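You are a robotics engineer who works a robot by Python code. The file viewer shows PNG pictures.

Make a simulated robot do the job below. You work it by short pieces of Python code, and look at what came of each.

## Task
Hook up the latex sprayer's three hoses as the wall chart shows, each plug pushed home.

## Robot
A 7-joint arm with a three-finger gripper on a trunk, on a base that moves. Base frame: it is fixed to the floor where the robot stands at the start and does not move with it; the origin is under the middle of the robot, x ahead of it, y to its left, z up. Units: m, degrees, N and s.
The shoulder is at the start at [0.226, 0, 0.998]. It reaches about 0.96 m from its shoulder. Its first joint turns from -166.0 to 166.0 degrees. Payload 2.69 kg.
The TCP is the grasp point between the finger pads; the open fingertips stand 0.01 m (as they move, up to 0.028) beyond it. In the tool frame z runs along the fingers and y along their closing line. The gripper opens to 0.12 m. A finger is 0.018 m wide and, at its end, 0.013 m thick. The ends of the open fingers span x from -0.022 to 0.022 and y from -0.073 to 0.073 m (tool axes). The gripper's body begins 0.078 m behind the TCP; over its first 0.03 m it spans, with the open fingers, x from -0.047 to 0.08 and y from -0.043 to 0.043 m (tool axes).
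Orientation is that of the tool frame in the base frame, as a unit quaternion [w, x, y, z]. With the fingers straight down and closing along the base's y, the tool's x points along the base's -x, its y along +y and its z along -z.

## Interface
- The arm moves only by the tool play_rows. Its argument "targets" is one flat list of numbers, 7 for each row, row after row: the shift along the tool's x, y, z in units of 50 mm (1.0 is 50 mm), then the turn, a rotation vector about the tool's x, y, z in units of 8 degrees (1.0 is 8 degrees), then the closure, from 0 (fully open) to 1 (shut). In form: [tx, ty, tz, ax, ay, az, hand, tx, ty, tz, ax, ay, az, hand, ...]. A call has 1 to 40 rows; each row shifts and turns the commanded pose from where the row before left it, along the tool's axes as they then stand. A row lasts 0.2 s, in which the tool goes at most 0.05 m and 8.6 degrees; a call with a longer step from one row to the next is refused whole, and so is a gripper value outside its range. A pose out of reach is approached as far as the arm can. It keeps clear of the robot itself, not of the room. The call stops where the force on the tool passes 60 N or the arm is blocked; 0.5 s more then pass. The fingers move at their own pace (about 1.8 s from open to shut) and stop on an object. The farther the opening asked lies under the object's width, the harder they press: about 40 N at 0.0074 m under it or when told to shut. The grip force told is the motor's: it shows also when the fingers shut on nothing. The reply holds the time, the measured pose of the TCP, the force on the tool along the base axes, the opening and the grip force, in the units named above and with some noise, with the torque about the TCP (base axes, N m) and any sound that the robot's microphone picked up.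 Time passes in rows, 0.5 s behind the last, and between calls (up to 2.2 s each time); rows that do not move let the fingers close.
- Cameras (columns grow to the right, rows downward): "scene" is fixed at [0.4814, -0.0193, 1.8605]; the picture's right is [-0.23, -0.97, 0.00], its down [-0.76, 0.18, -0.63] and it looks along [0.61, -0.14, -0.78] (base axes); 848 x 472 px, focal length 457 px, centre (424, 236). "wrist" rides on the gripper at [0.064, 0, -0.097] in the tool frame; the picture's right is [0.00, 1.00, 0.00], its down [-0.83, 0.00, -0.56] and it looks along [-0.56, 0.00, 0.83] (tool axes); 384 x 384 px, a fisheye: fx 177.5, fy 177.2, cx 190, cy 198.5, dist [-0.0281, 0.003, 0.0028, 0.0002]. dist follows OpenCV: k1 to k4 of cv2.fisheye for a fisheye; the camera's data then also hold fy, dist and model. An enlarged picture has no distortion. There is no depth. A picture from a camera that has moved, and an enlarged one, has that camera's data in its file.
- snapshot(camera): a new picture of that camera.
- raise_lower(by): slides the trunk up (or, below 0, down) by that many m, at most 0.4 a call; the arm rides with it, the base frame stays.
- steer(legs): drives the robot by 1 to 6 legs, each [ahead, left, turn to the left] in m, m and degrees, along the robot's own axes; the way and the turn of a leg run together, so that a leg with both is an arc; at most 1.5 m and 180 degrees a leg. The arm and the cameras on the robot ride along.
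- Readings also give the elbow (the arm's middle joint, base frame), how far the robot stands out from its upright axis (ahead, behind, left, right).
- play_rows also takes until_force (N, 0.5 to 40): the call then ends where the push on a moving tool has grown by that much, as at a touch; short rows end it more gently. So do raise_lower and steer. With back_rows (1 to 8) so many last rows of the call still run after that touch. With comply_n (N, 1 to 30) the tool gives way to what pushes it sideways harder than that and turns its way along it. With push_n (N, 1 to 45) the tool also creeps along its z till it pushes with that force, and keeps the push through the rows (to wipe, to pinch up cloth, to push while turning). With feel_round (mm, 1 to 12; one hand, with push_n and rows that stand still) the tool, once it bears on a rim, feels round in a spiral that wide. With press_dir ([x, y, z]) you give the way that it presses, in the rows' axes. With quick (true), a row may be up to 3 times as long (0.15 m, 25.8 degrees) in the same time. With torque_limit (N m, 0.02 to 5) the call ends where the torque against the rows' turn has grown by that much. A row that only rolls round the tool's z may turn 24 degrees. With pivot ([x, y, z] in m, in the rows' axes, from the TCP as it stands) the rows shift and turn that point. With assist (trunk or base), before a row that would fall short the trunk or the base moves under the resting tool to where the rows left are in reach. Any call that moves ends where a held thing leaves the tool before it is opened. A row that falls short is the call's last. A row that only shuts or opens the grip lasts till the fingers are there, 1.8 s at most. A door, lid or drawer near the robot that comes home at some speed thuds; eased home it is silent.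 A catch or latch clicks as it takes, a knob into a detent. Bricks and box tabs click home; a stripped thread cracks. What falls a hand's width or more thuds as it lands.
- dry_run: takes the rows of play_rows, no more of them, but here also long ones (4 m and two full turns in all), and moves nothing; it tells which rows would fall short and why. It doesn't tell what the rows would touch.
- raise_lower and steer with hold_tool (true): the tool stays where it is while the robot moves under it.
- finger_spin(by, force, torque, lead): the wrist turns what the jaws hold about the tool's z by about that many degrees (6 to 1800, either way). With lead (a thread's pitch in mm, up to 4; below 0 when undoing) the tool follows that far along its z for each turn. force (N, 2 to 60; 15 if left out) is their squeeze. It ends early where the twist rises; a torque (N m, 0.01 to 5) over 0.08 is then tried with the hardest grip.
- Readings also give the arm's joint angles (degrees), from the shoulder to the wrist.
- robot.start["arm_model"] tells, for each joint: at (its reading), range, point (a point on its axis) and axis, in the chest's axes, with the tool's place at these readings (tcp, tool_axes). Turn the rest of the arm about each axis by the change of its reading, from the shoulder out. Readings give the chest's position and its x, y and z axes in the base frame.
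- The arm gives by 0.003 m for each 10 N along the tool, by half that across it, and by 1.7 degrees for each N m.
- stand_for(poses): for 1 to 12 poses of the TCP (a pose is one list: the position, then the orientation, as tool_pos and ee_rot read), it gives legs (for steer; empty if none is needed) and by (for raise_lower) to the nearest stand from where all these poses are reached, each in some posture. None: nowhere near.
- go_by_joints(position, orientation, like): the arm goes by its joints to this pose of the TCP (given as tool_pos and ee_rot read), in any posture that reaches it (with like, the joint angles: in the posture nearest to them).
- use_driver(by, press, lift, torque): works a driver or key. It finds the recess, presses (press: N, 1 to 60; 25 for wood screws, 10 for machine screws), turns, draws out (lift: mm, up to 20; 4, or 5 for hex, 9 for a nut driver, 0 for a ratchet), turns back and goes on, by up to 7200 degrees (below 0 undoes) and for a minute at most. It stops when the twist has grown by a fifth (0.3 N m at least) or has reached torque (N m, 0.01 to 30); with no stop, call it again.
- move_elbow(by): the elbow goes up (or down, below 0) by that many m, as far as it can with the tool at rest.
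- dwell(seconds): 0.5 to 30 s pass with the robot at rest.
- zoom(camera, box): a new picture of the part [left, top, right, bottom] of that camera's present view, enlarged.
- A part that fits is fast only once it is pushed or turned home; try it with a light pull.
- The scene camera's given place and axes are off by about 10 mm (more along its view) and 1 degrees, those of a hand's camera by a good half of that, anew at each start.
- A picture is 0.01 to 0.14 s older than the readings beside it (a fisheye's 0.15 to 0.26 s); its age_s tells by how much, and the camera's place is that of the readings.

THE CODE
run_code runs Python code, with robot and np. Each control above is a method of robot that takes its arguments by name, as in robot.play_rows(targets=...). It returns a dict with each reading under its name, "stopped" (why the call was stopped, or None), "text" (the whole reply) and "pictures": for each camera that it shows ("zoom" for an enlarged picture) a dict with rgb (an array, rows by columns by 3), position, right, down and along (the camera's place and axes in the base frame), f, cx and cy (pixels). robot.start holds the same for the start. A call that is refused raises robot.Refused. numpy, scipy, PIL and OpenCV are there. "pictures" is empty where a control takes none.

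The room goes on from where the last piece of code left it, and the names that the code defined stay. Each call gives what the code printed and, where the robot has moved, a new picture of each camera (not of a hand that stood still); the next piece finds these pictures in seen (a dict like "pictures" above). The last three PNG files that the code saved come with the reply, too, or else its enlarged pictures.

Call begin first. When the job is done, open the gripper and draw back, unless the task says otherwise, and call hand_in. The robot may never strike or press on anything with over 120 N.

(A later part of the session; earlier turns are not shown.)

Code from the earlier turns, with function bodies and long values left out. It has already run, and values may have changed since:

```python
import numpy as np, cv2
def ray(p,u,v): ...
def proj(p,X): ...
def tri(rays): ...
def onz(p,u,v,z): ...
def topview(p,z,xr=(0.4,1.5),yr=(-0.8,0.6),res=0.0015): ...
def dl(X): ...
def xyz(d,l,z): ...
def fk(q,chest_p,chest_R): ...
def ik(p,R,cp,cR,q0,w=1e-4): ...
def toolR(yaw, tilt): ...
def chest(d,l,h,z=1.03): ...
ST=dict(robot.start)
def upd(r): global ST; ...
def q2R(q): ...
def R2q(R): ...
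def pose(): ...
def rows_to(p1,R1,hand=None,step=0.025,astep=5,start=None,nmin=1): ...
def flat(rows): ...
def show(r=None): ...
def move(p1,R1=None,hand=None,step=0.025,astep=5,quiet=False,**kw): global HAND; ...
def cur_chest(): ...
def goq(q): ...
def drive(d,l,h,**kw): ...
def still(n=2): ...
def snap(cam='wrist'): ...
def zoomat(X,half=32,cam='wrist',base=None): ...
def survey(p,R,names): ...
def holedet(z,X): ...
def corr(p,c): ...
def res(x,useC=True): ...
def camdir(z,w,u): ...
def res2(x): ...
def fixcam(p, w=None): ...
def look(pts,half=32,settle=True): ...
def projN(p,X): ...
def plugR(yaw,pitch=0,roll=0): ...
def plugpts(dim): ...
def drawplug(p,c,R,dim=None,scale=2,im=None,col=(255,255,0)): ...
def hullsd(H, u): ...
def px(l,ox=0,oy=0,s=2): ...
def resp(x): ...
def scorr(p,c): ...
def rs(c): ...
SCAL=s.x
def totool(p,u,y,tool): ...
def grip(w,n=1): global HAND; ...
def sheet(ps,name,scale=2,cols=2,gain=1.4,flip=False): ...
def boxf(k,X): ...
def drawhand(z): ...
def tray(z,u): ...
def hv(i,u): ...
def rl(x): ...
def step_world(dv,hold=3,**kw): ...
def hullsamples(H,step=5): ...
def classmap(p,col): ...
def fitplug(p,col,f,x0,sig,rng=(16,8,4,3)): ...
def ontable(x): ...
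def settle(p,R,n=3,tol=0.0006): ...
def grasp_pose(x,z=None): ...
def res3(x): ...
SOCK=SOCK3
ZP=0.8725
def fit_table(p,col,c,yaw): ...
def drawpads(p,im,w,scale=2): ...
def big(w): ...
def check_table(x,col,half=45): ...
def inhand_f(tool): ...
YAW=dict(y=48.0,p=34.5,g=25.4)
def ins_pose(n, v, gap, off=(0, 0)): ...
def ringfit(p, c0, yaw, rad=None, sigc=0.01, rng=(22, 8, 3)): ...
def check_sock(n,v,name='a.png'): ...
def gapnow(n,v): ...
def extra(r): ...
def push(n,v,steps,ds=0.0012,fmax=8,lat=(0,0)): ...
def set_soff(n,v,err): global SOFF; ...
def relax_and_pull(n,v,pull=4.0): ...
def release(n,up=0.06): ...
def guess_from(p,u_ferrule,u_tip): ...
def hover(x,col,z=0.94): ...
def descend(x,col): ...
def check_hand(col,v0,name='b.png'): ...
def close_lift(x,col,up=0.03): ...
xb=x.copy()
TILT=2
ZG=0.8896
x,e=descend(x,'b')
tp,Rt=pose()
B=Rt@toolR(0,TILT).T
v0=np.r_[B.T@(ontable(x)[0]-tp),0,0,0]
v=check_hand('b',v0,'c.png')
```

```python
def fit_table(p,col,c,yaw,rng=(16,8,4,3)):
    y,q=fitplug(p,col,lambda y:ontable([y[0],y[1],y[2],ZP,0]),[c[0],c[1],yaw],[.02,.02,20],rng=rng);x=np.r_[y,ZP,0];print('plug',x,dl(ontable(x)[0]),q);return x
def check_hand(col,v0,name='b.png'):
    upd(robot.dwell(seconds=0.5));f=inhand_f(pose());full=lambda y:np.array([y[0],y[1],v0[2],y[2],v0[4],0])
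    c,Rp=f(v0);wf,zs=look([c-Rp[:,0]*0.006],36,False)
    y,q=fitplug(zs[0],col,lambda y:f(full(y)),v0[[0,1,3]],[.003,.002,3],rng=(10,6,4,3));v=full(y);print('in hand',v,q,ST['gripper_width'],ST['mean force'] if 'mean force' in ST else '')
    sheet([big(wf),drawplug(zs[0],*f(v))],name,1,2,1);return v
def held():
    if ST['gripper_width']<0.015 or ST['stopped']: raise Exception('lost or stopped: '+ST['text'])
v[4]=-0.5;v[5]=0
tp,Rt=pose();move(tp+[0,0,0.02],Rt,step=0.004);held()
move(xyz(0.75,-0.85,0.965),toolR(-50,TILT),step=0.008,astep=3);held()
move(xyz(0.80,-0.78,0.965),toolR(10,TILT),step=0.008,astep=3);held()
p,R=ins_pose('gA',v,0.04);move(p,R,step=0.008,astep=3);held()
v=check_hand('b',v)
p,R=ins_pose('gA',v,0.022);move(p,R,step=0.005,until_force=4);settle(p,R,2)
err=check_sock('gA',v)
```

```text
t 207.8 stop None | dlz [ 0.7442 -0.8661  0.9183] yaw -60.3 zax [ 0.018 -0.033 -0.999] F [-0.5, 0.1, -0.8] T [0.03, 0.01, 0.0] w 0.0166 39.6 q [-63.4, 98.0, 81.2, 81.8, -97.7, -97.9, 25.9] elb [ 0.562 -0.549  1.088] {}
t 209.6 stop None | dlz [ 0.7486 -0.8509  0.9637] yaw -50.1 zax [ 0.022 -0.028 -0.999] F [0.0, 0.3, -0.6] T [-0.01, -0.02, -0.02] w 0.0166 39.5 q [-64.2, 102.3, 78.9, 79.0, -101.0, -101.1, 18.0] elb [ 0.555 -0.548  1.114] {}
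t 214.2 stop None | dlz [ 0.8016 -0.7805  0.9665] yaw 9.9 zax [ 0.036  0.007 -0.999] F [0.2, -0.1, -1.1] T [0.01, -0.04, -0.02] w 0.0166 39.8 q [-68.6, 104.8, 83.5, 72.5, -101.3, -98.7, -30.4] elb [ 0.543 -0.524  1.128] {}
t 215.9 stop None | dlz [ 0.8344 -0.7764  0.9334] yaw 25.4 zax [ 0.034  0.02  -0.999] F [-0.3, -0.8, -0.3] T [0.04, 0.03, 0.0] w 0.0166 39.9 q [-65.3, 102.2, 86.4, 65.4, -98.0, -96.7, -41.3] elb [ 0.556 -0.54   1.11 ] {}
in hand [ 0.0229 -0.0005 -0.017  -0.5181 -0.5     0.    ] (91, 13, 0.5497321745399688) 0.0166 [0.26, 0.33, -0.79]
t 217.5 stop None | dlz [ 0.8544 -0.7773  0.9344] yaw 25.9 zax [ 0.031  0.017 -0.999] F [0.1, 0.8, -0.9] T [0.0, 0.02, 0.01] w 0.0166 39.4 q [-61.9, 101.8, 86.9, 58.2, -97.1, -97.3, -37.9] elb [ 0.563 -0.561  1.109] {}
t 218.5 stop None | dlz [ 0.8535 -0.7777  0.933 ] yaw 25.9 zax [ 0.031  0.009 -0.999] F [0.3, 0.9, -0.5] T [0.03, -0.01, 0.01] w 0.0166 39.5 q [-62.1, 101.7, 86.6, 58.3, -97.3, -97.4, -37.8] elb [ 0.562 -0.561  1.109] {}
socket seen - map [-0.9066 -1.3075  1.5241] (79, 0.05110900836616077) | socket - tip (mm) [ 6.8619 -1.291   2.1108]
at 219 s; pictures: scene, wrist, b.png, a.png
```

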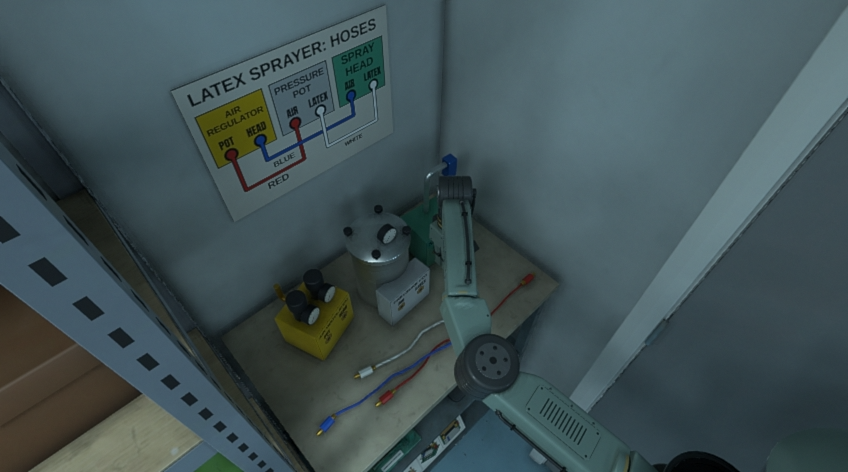

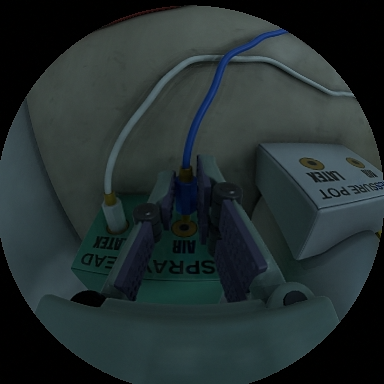

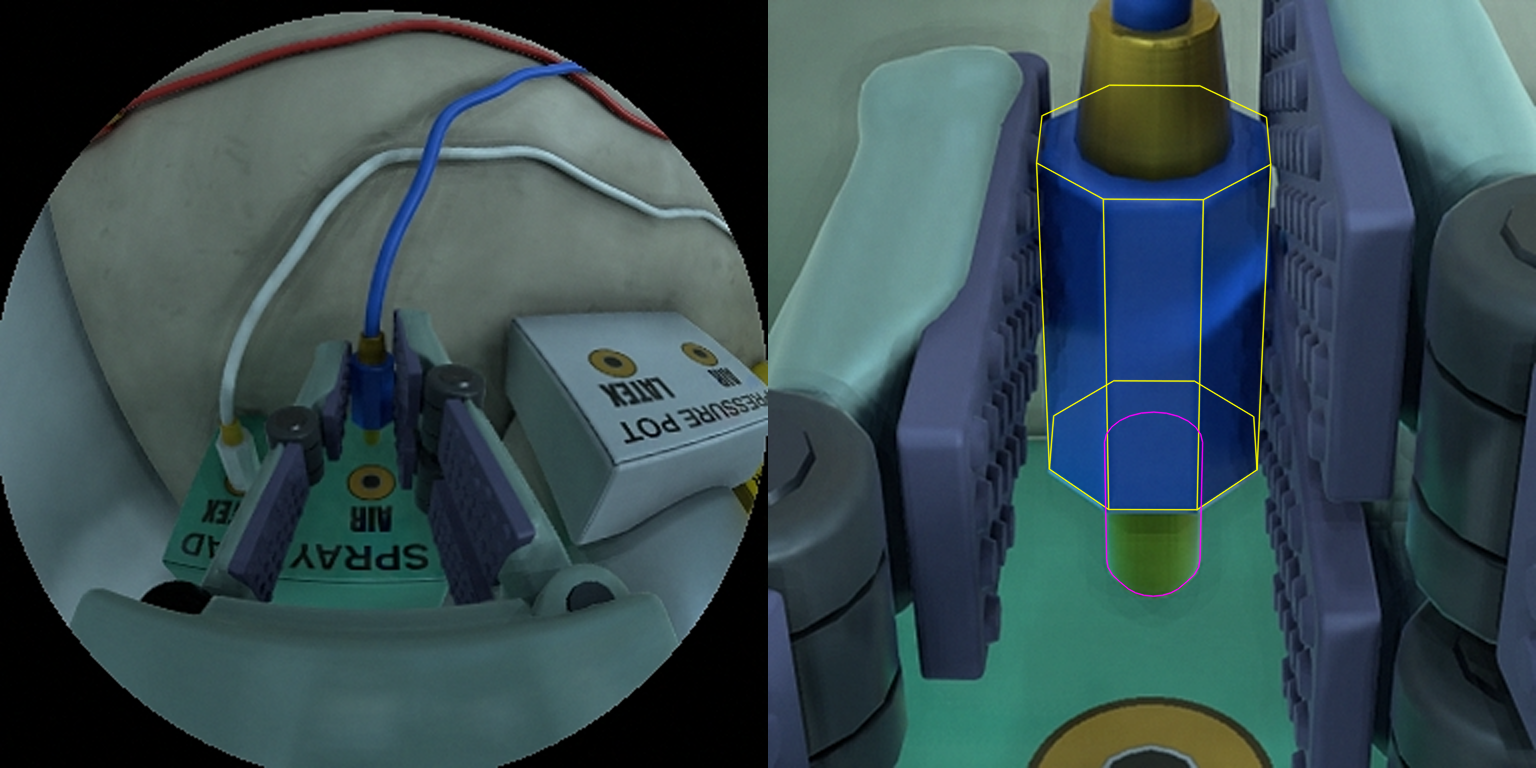

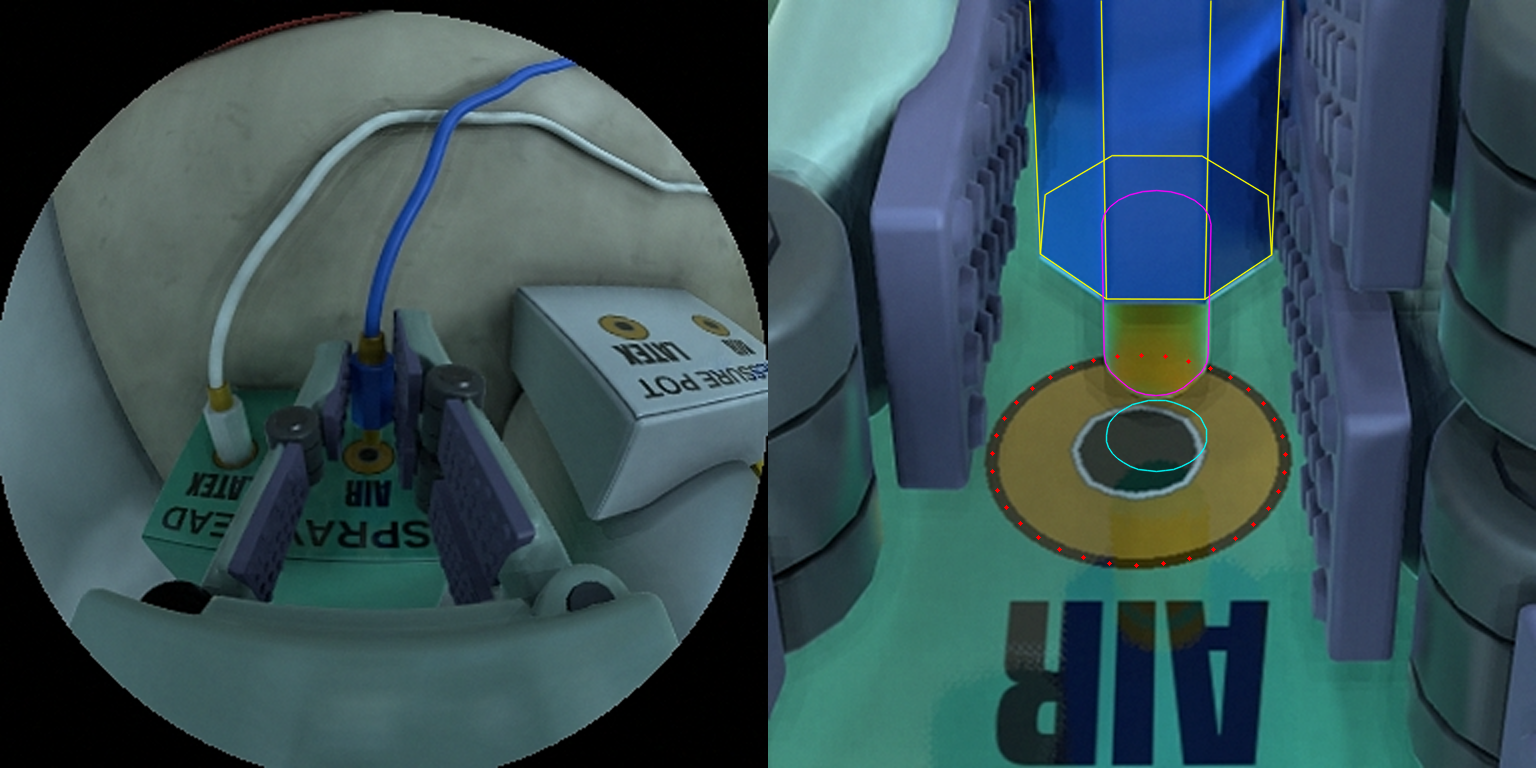

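```python
def align(n,v,err,stand=0.0035):
    Rb=plugR(YAW[n[0]])
    for i in range(6):
        if np.hypot(err[1],err[2])<0.0008 and err[0]<stand+0.0012: break
        step_world(Rb@np.array([(err[0]-stand)*0.7,err[1]*0.8,err[2]*0.8]),hold=1);held()
        err=check_sock(n,v)
    return err
err=align('gA',v,err)
set_soff('gA',v,err)
r=push('gA',v,6,0.0012,5,lat=(err[1]*0.5,err[2]*0.5))
err=check_sock('gA',v)
```

```text
socket seen - map [-1.3657 -1.3766  1.0601] (78, 0.04090172480387175) | socket - tip (mm) [ 4.8718 -0.8545 -0.1533]
socket seen - map [-1.1095 -0.5026  1.6636] (72, 0.04625467689883725) | socket - tip (mm) [4.1433 0.0443 0.1503]
[16.4  0.   0.5] [-0.2  0.1 -0.2] [-0.01, 0.02, -0.01] 0.0166 []
[15.5  0.4 -0. ] [ 0.   0.1 -0.3] [0.0, 0.0, -0.03] 0.0166 []
[14.6  0.4  0.4] [ 0.3  0.1 -0.5] [-0.01, 0.01, -0.02] 0.0166 []
[13.2 -0.2 -0. ] [-0.1 -0.3  0.1] [0.01, 0.01, 0.0] 0.0166 []
[11.2 -0.7 -0.8] [-1.2  0.1 -0.1] [-0.03, 0.01, -0.02] 0.0166 []
[12.2  1.1 -1.1] [-2.2 -0.1 -0.7] [-0.07, 0.07, 0.0] 0.0166 []
socket seen - map [-2.0873 -1.6526  2.3421] (52, 0.048819546590798096) | socket - tip (mm) [-2.8434 -0.0567 -0.2556]
at 227 s; pictures: scene, wrist, a.png
```

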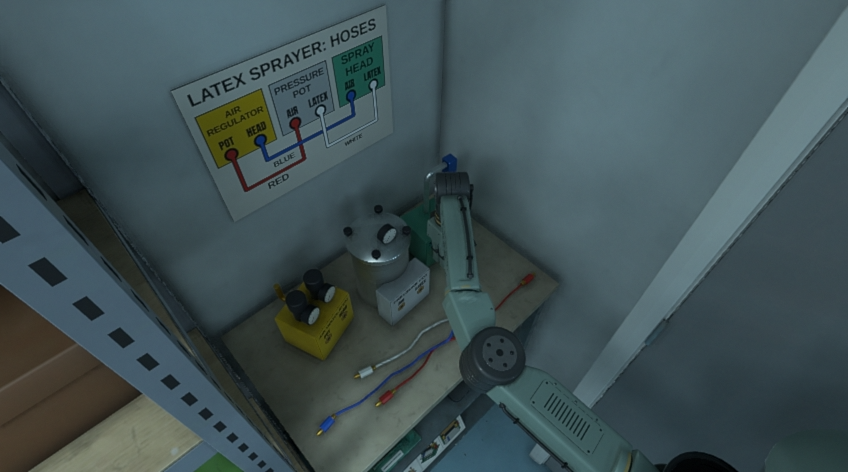

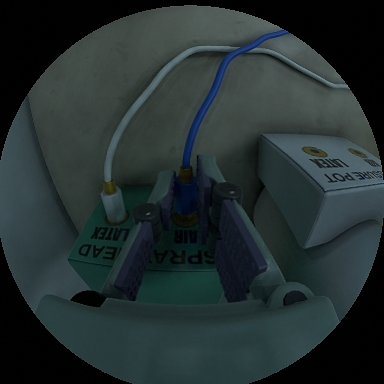

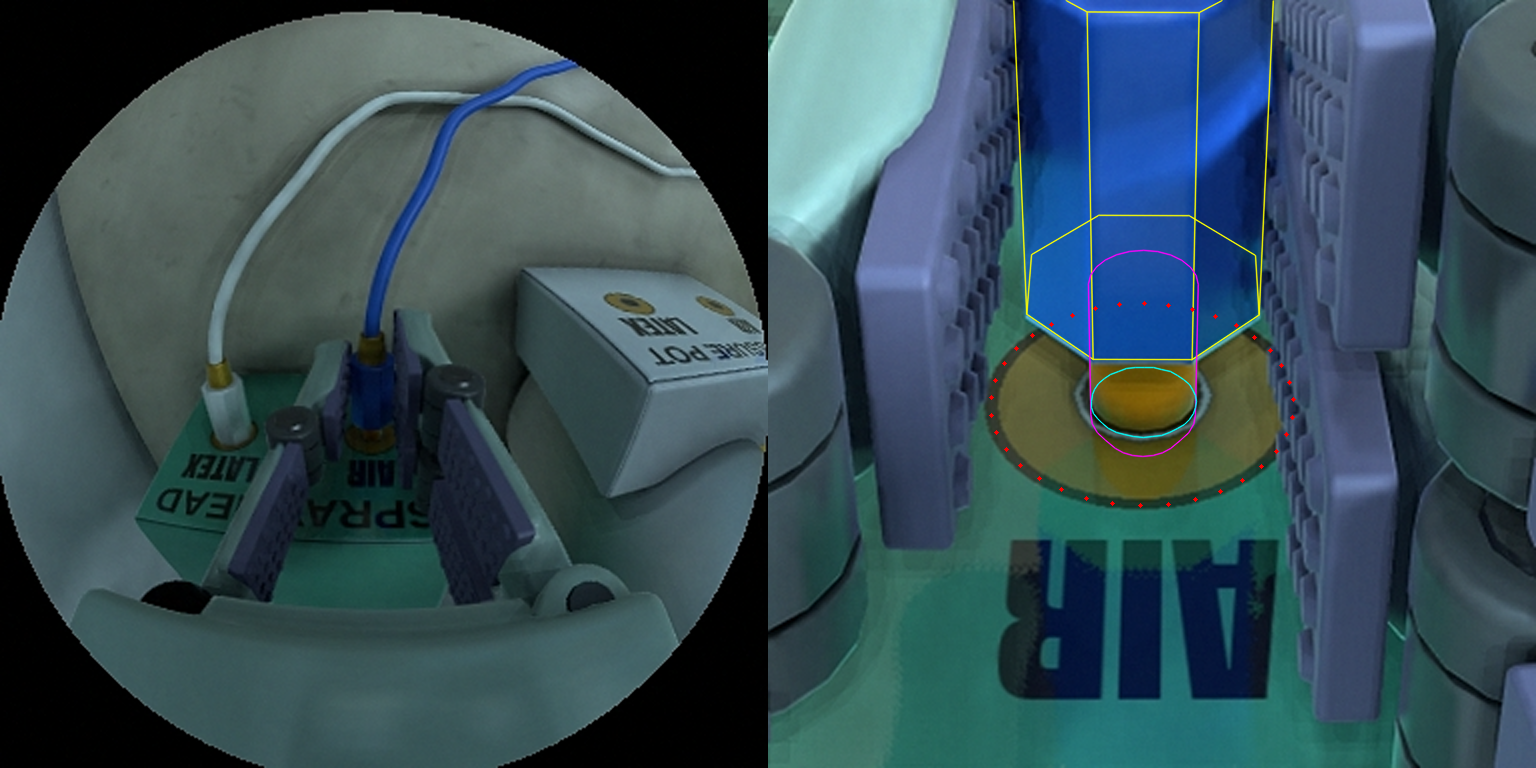

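```python
r=push('gA',v,22,0.001,20)
err=check_sock('gA',v)
```

```text
[11.6  1.2 -1.1] [-3.2  0.3  0. ] [-0.02, 0.1, -0.04] 0.0166 []
[10.7  0.7 -0.8] [-4.2  0.1 -0.6] [-0.04, 0.13, -0.01] 0.0166 []
[ 8.3  0.1 -1.5] [-3.3  0.6  1.1] [0.01, 0.03, 0.01] 0.0166 []
[ 7.7 -0.4  0.5] [-2.9  0.5 -0.3] [0.0, 0.06, 0.0] 0.0166 []
[ 6.4 -0.4 -1.5] [-4.7  1.   0. ] [0.0, 0.15, 0.03] 0.0166 []
[ 5.9 -0.3 -1.6] [-6.3  0.6 -0.7] [-0.04, 0.11, 0.0] 0.0166 []
[ 4.7 -1.4 -0.4] [-8.3  0.1 -0.4] [-0.08, 0.19, -0.03] 0.0166 []
[ 4.6 -0.5 -0.2] [-10.2   0.7   0.6] [-0.06, 0.17, 0.02] 0.0166 []
[ 4.2 -0.5 -0.3] [-11.4   1.3   1. ] [-0.03, 0.18, 0.02] 0.0166 []
[ 4.9 -0.2 -0.4] [-12.8   0.4   1.1] [-0.08, 0.24, 0.0] 0.0166 []
[ 4.6  0.6 -0.7] [-10.    0.6  -1.2] [-0.05, 0.22, 0.01] 0.0166 []
[ 1.1  0.3 -1.1] [-10.    1.    0.9] [-0.07, 0.13, 0.02] 0.0166 ['heard: snap']
[ 1.9  0.4 -1.1] [-9.9  1.3 -1. ] [-0.1, 0.18, 0.06] 0.0166 []
[ 1.8  0.4 -1.2] [-12.2   0.8  -0.9] [-0.08, 0.21, 0.05] 0.0166 []
[ 1.7  0.5 -1.1] [-17.9   1.4   0.8] [-0.13, 0.23, 0.11] 0.0166 []
[ 1.7  0.5 -1.1] [-18.2   1.2   0.2] [-0.12, 0.25, 0.13] 0.0166 []
[ 1.7  0.3 -1.2] [-22.4   1.6  -1.1] [-0.13, 0.32, 0.11] 0.0166 []
at 243 s; pictures: scene, wrist, a.png
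```

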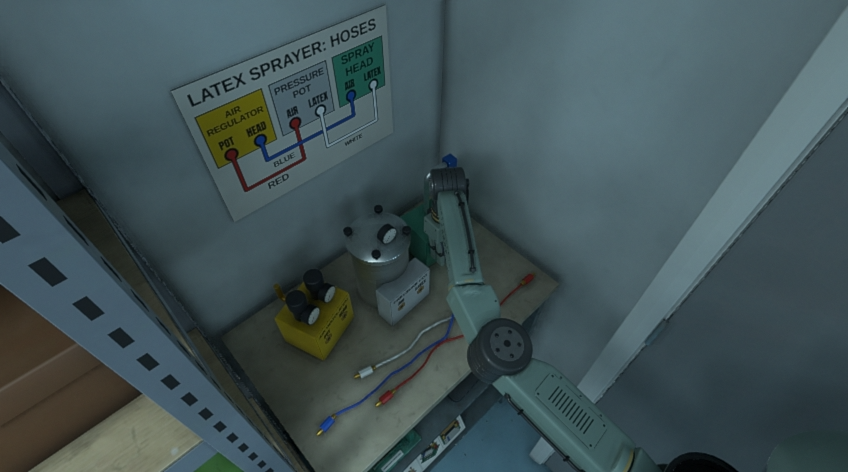

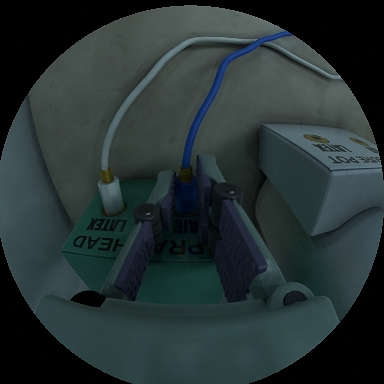

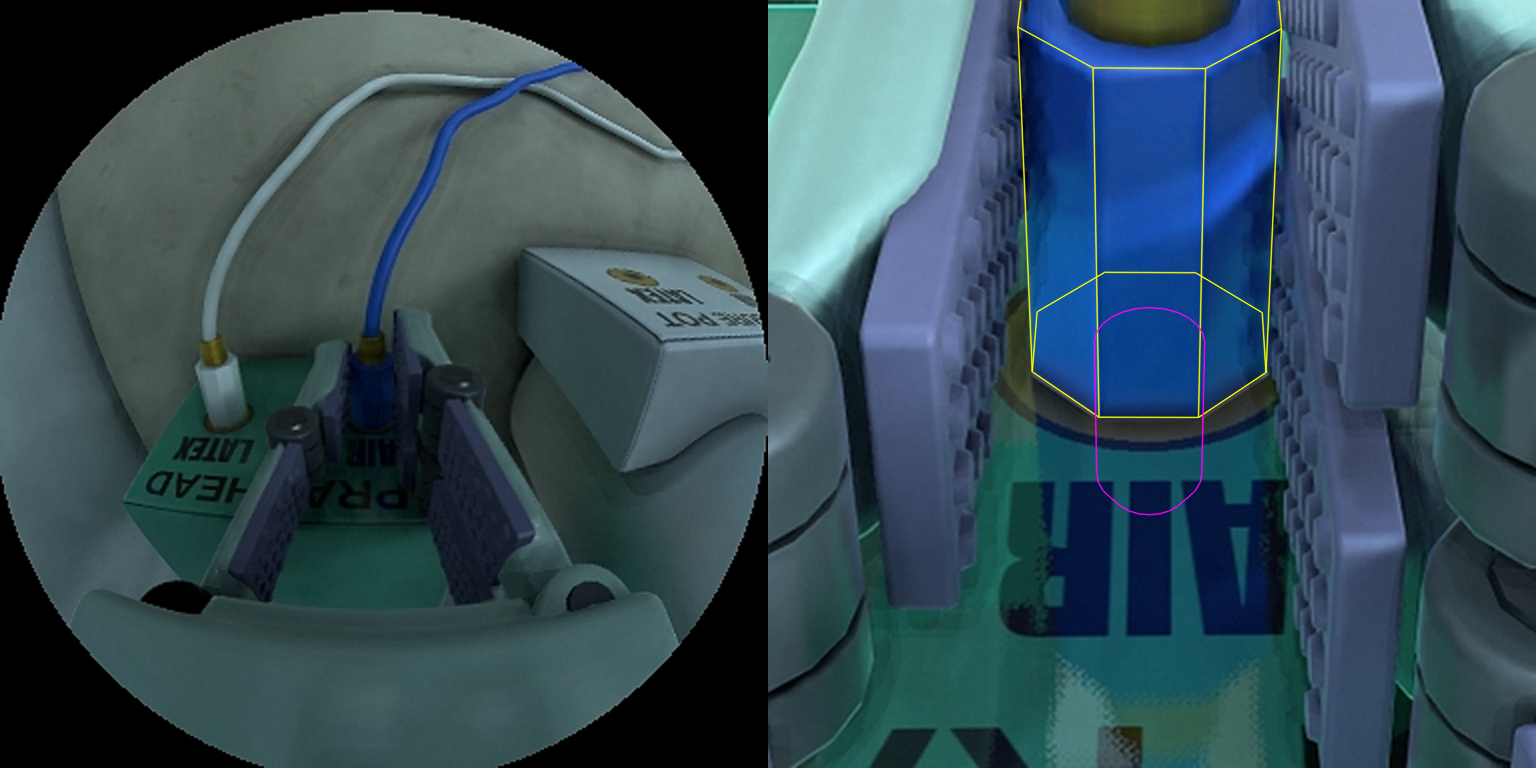

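```python
def relax(n,target=-1.5):
    Rb=plugR(YAW[n[0]]);F=Rb.T@np.array(ST.get('mean force',ST['force']))
    for i in range(8):
        if F[0]>target: break
        r=step_world(Rb@np.array([-max(0.0007,min(0.003,-F[0]/2.8*0.001*0.7)),0,0]));F=Rb.T@np.array(r.get('mean force',r['force']))
    print('relaxed',np.round(F,1),np.round(gapnow(n,v)*1e3,1))
def repush(n,col):
    Rb=plugR(YAW[n[0]]);relax(n);grip(0.024);step_world(Rb@[-0.003,0,0],hold=1);grip(0.0);still(2)
    upd(robot.dwell(seconds=0.5));wf,z0=look([SOCK[n]-Rb[:,0]*0.008],30,False);print('regrip',ST['gripper_width'],np.round(gapnow(n,v)*1e3,1))
    push(n,v,10,0.0015,17)
    wf,z1=look([SOCK[n]-Rb[:,0]*0.008],30);sheet([z0[0],z1[0]],'b.png')
def relax_and_pull(n,v,pull=4.0):
    Rb=plugR(YAW[n[0]]);relax(n,-3);g0=gapnow(n,v)[0];F=np.zeros(3)
    for i in range(8):
        r=step_world(Rb@np.array([-0.0008,0,0]));F=Rb.T@np.array(r.get('mean force',r['force']));g=gapnow(n,v)
        print('pull',np.round(g*1e3,1),np.round(F,1),extra(r))
        if F[0]>pull or g[0]>g0+0.003: break
    for i in range(8):
        if F[0]<-1: break
        r=step_world(Rb@np.array([0.001,0,0]));F=Rb.T@np.array(r.get('mean force',r['force']))
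    print('end',np.round(gapnow(n,v)*1e3,1),np.round(F,1))
repush('gA','b');relax_and_pull('gA',v);release('gA')
wf,zs=look([SOCK['gA']-plugR(YAW['g'])[:,0]*0.012],32);sheet([wf,zs[0]],'a.png')
```

```text
relaxed [-0.8  0.1 -0.7] [ 1.7  0.4 -1.1]
regrip 0.017 [ 3.5  1.1 -0.4]
[ 3.5  1.  -0.4] [-7.4  1.5  0.2] [-0.03, 0.15, 0.14] 0.017 []
[ 3.4  1.1 -0.5] [-12.    2.8   0.1] [-0.06, 0.14, 0.15] 0.017 []
[ 3.4  1.  -0.5] [-17.5   3.    0.2] [-0.07, 0.27, 0.18] 0.017 []
relaxed [-0.9 -0.  -0.1] [ 3.4  1.  -0.4]
pull [ 3.4  1.  -0.4] [-0.5  0.2 -0.5] []
pull [ 3.5  0.9 -0.4] [ 3.8 -0.  -0.1] []
pull [ 3.5  1.  -0.4] [6.5 1.4 0.2] []
end [ 3.5  1.1 -0.4] [-2.3  2.5 -0.3]
t 262.6 stop None | dlz [ 0.8491 -0.7823  0.9966] yaw 25.7 zax [ 0.025  0.016 -1.   ] F [1.0, -0.2, 0.2] T [0.0, -0.02, -0.03] w 0.0345 0.0 q [-59.0, 107.3, 86.1, 52.1, -100.4, -102.2, -35.3] elb [ 0.554 -0.584  1.139] {}
at 263 s; pictures: scene, wrist, b.png, a.png
```

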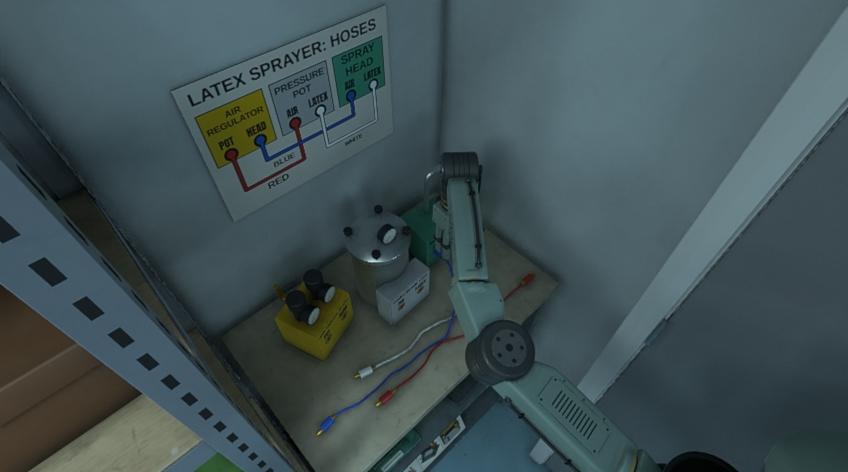

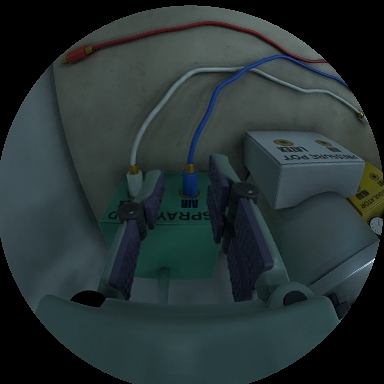

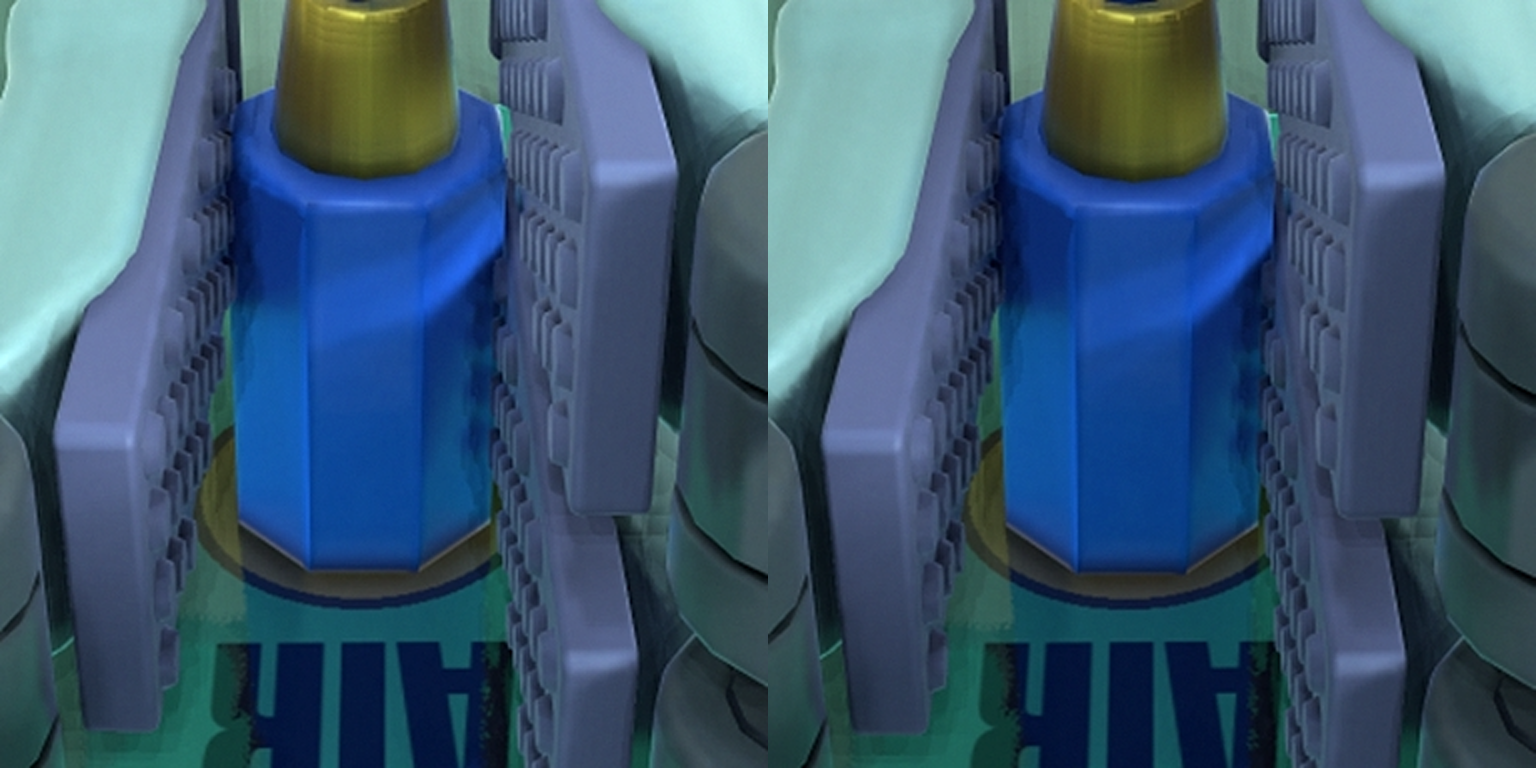

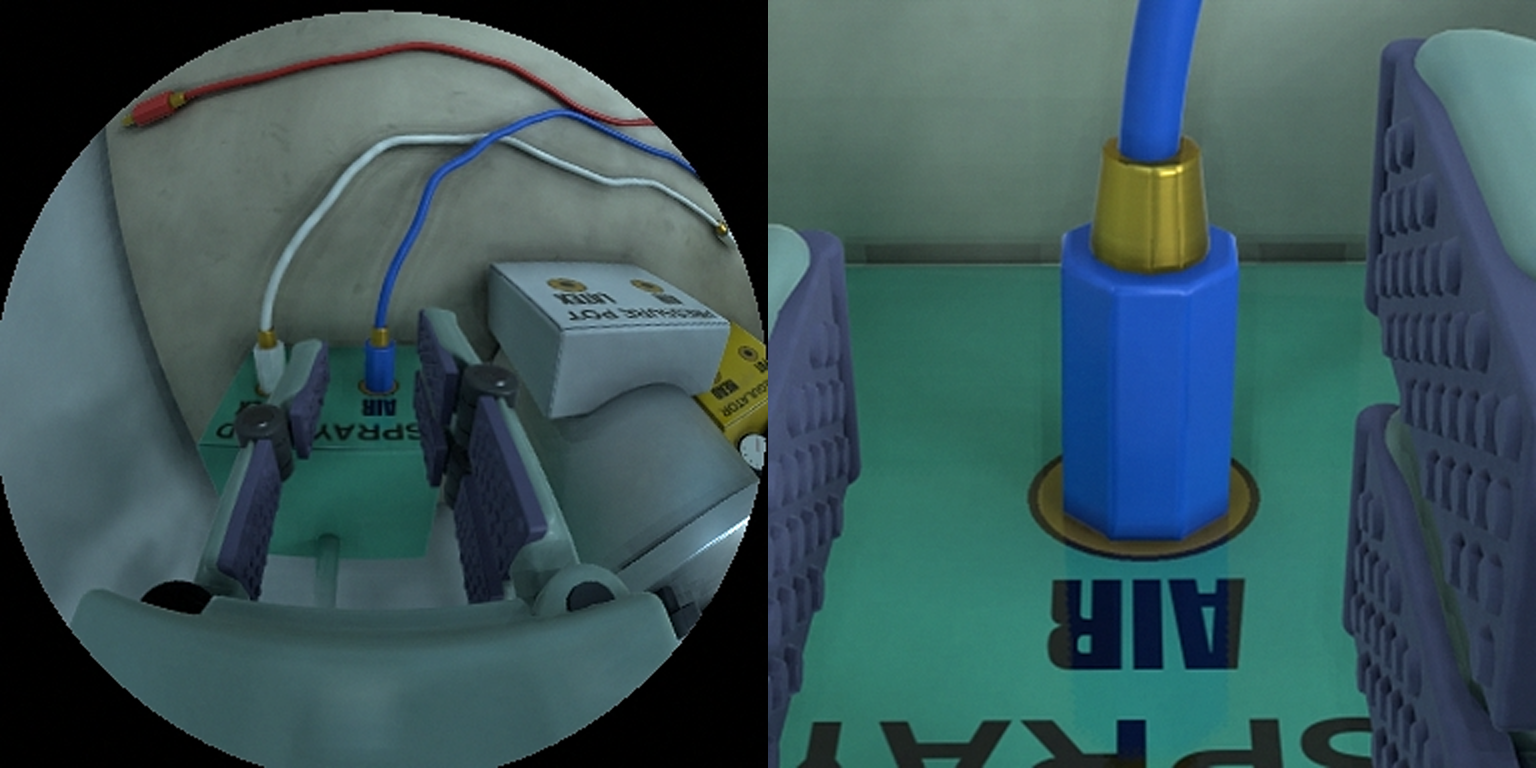

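```python
move(xyz(0.76,-0.74,1.0),toolR(35,TILT))
move(xyz(0.76,-0.52,1.0),toolR(100,TILT))
wf,zs=look([])
sc=scorr(snap('scene'),SCAL)
sheet([wf],'a.png',3,1)
```

```text
t 264.4 stop None | dlz [ 0.7612 -0.7374  0.9994] yaw 34.7 zax [ 0.033  0.021 -0.999] F [-0.4, 0.6, -0.8] T [-0.01, 0.03, -0.01] w 0.0345 0.1 q [-78.0, 109.1, 80.6, 82.9, -106.2, -99.9, -57.6] elb [ 0.517 -0.478  1.151] {}
t 267.5 stop None | dlz [ 0.7583 -0.521   1.0003] yaw 100.4 zax [-0.01   0.029 -1.   ] F [0.2, 0.3, 1.0] T [-0.01, 0.0, -0.03] w 0.0345 0.0 q [-99.9, 111.0, 83.0, 82.3, -108.5, -99.7, -100.2] elb [ 0.435 -0.376  1.163] {}
at 268 s; pictures: scene, wrist, a.png
```

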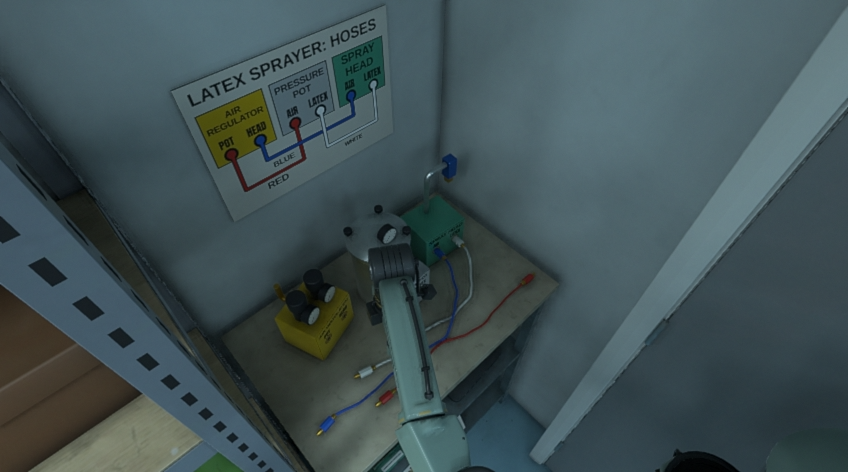

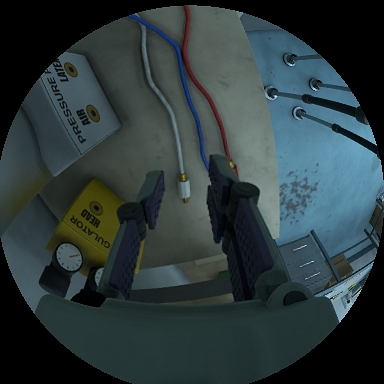

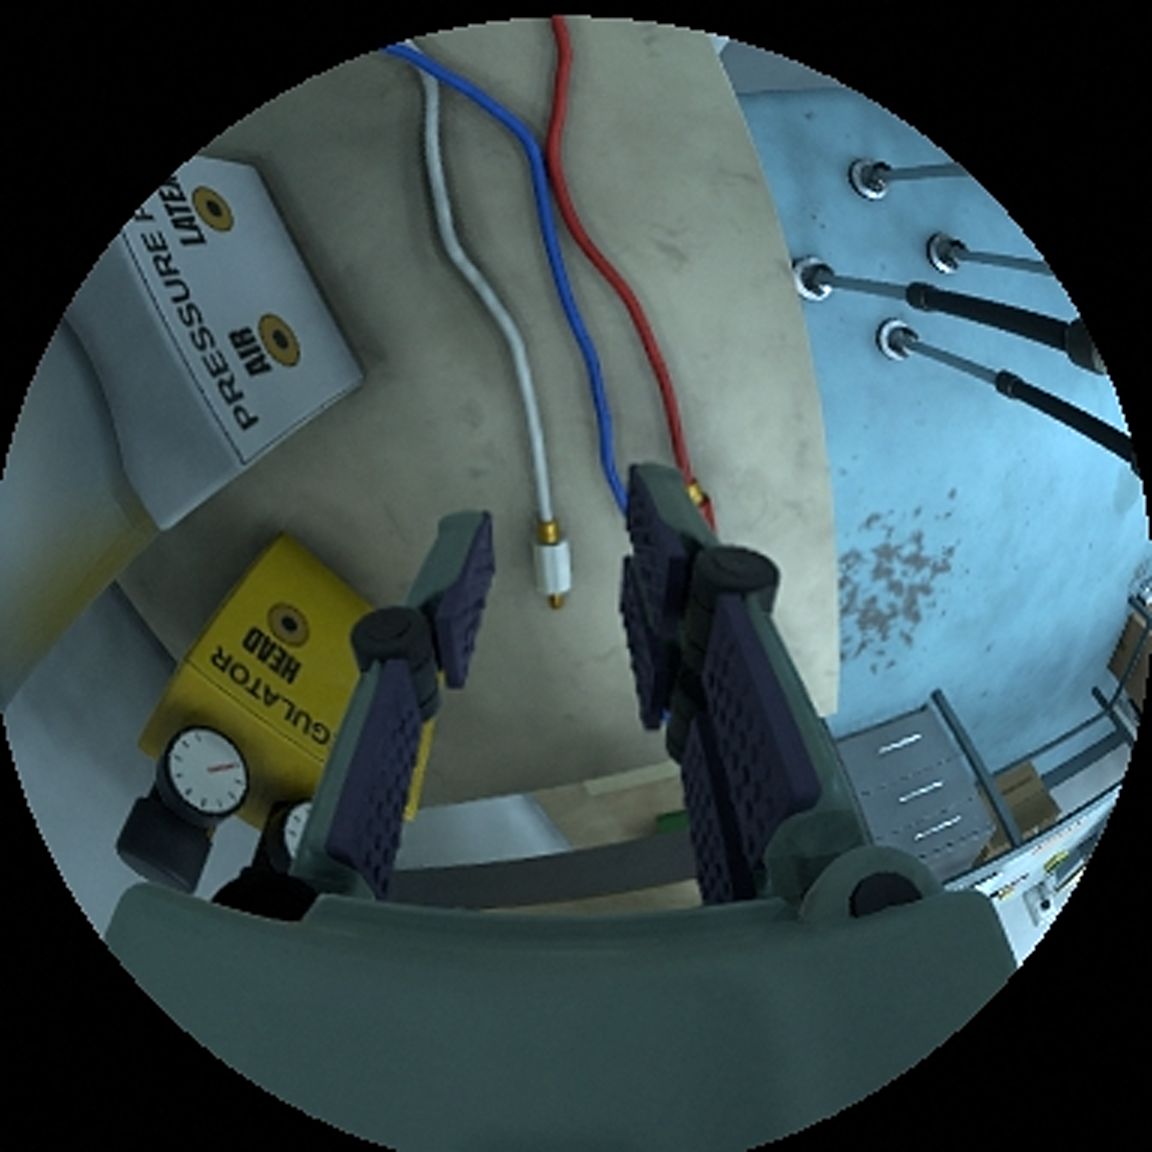

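```python
def hover(x,col,z=0.94):
    p,R=grasp_pose(x,z);move(p,R)
    wf,zs=look([ontable(x)[0]-plugR(x[2])[:,0]*0.008],32)
    x1=fit_table(zs[0],col,x[:2],x[2],rng=(36,20,10,5,3))
    sheet([big(wf),drawplug(zs[0],*ontable(x1))],'a.png',1,2,1);return x1
x=guess_from(wf,(546/3,521/3),(557/3,608/3));print(x,dl(ontable(x)[0]))
x=hover(x,'w')
```

```text
[  0.9055   0.0214 105.7465   0.8725   0.    ] [ 0.7911 -0.4411  0.8725]
t 269.3 stop None | dlz [ 0.7861 -0.463   0.9385] yaw 105.2 zax [-0.013  0.03  -0.999] F [0.2, 0.5, -0.1] T [0.0, -0.02, -0.02] w 0.0345 0.2 q [-100.2, 105.8, 88.2, 76.4, -103.2, -95.9, -96.9] elb [ 0.441 -0.366  1.132] {}
plug [  0.9066   0.0198 104.9965   0.8725   0.    ] [ 0.7912 -0.4431  0.8725] (113, 46, 0.5146249341605653)
at 270 s; pictures: scene, wrist, a.png
```

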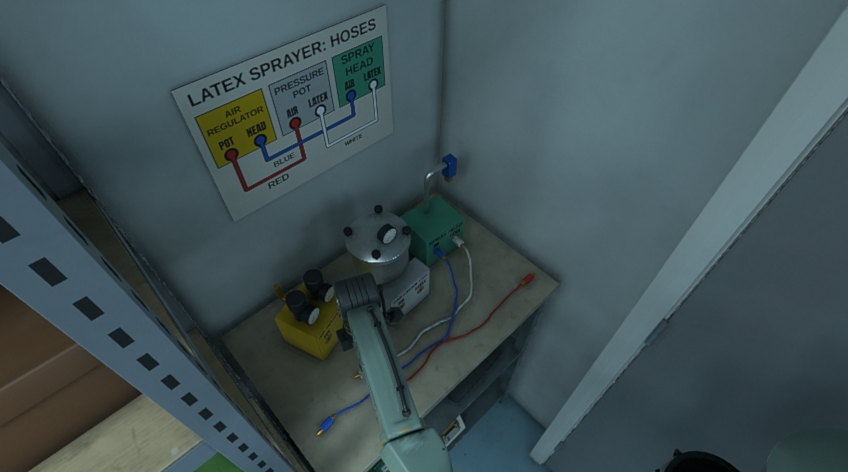

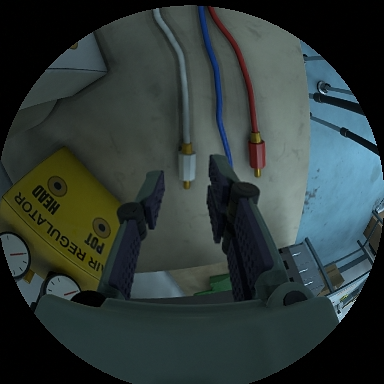

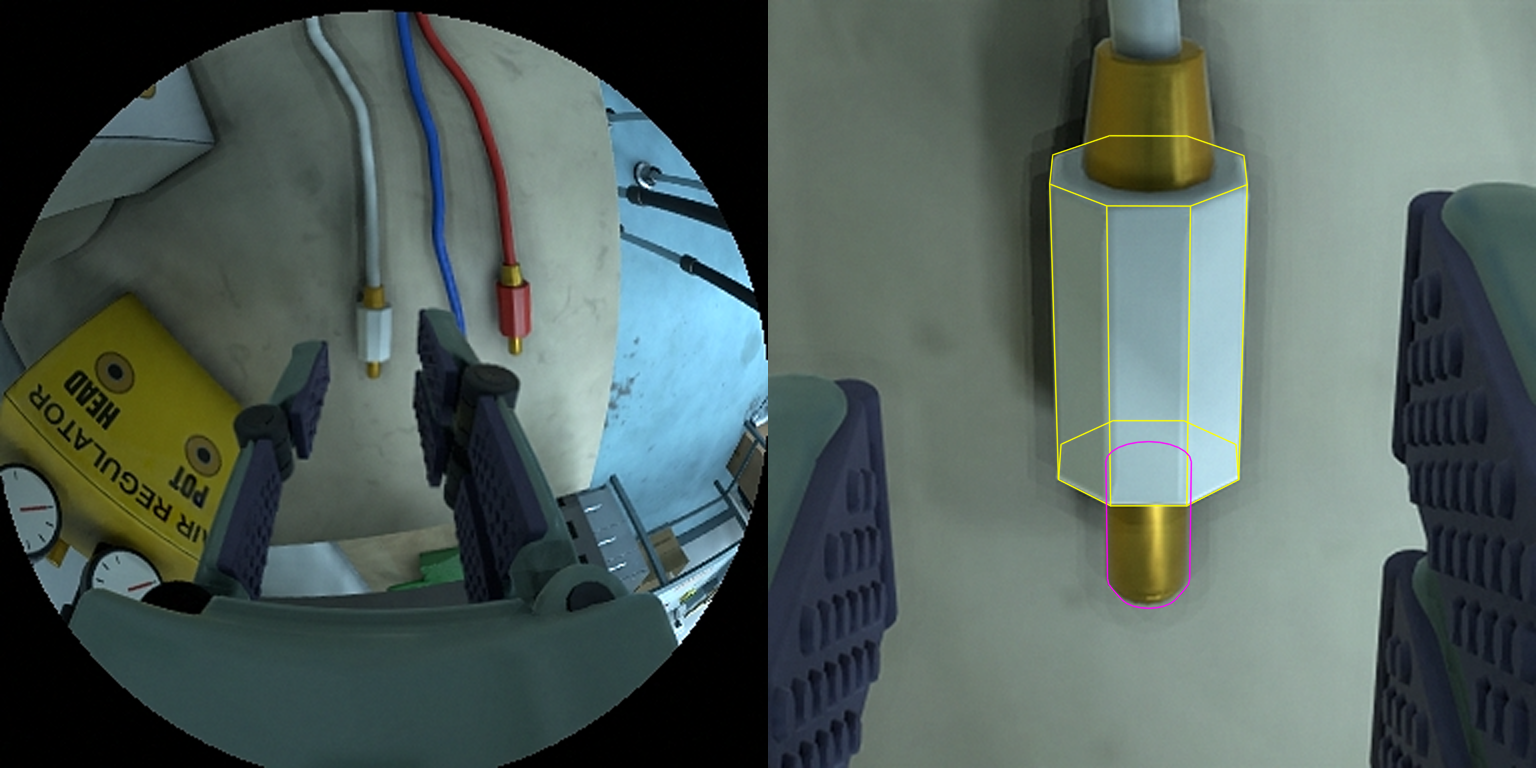

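```python
BACK=0.0234
def close_lift(x,col):
    tp,Rt=pose();B=Rt@toolR(0,TILT).T;v0=np.r_[B.T@(ontable(x)[0]-tp),0,-0.5,0];v0[1]=-0.0005
    grip(0.0,1);still(3);show()
    for i in range(3):
        r=step_world([0,0,0.002],hold=2);print(r['mean force'],r['gripper_width'],r['grasp_force'],extra(r));held()
    tp,Rt=pose();move(tp+[0,0,0.02],Rt,step=0.004);held()
    return check_hand(col,v0)
grip(0.028)
x,e=descend(x,'w')
if np.abs(e).max()<0.0018: v=close_lift(x,'w')
```

```text
plug [  0.9065   0.0196 105.1471   0.8725   0.    ] [ 0.791  -0.4432  0.8725] (105, 35, 0.5160576036992239)
t 273.6 stop None | dlz [ 0.7839 -0.4659  0.889 ] yaw 105.2 zax [-0.01   0.04  -0.999] F [0.4, 0.6, 1.1] T [0.01, -0.04, 0.01] w 0.0284 0.1 q [-101.1, 102.9, 91.3, 80.1, -100.6, -91.3, -99.0] elb [ 0.442 -0.36   1.111] {}
plug [  0.9055   0.0182 105.3598   0.8725   0.    ] [ 0.7894 -0.4439  0.8725] (100, 23, 0.6347732852914021)
err [-0.7772  0.1913  0.4   ] [-0.4, 0.0, -0.34]
plug [  0.9051   0.0198 105.246    0.8725   0.    ] [ 0.7899 -0.4423  0.8725] (99, 28, 0.4977020395187708)
err [ 0.9767 -0.0924 -1.    ] [0.0, 0.02, 0.15]
plug [  0.9058   0.019  105.3561   0.8725   0.    ] [ 0.7901 -0.4434  0.8725] (101, 23, 0.46646437005929897)
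err [-0.0293  0.179  -0.9   ] [-0.25, 0.1, -0.1]
plug [  0.9063   0.0191 105.2048   0.8725   0.    ] [ 0.7905 -0.4435  0.8725] (102, 27, 0.5691641227711273)
err [-0.5101  0.1327  0.7   ] [-0.05, -0.11, -0.34]
t 278.5 stop None | dlz [ 0.7846 -0.4657  0.8888] yaw 105.7 zax [-0.002  0.037 -0.999] F [0.1, -0.3, -0.5] T [0.02, 0.02, -0.01] w 0.0168 39.9 q [-101.4, 102.7, 91.1, 80.4, -100.6, -91.0, -99.5] elb [ 0.437 -0.356  1.109] {}
[-0.07, -0.2, -0.49] 0.0168 39.6 []
[0.36, -0.18, 0.35] 0.0168 39.9 []
[-0.01, 0.38, -0.16] 0.0168 40.0 []
t 282.1 stop None | dlz [ 0.7835 -0.4648  0.916 ] yaw 105.7 zax [-0.002  0.037 -0.999] F [0.5, -0.4, -0.3] T [-0.03, -0.02, 0.02] w 0.0168 39.9 q [-101.3, 104.2, 89.1, 79.2, -101.6, -93.4, -98.9] elb [ 0.438 -0.358  1.121] {}
in hand [ 0.0229 -0.0006 -0.0165 -1.5397 -0.5     0.    ] (92, 23, 0.6041913952675486) 0.0168 [0.11, 0.12, -0.2]
at 283 s; pictures: scene, wrist, a.png, b.png
```

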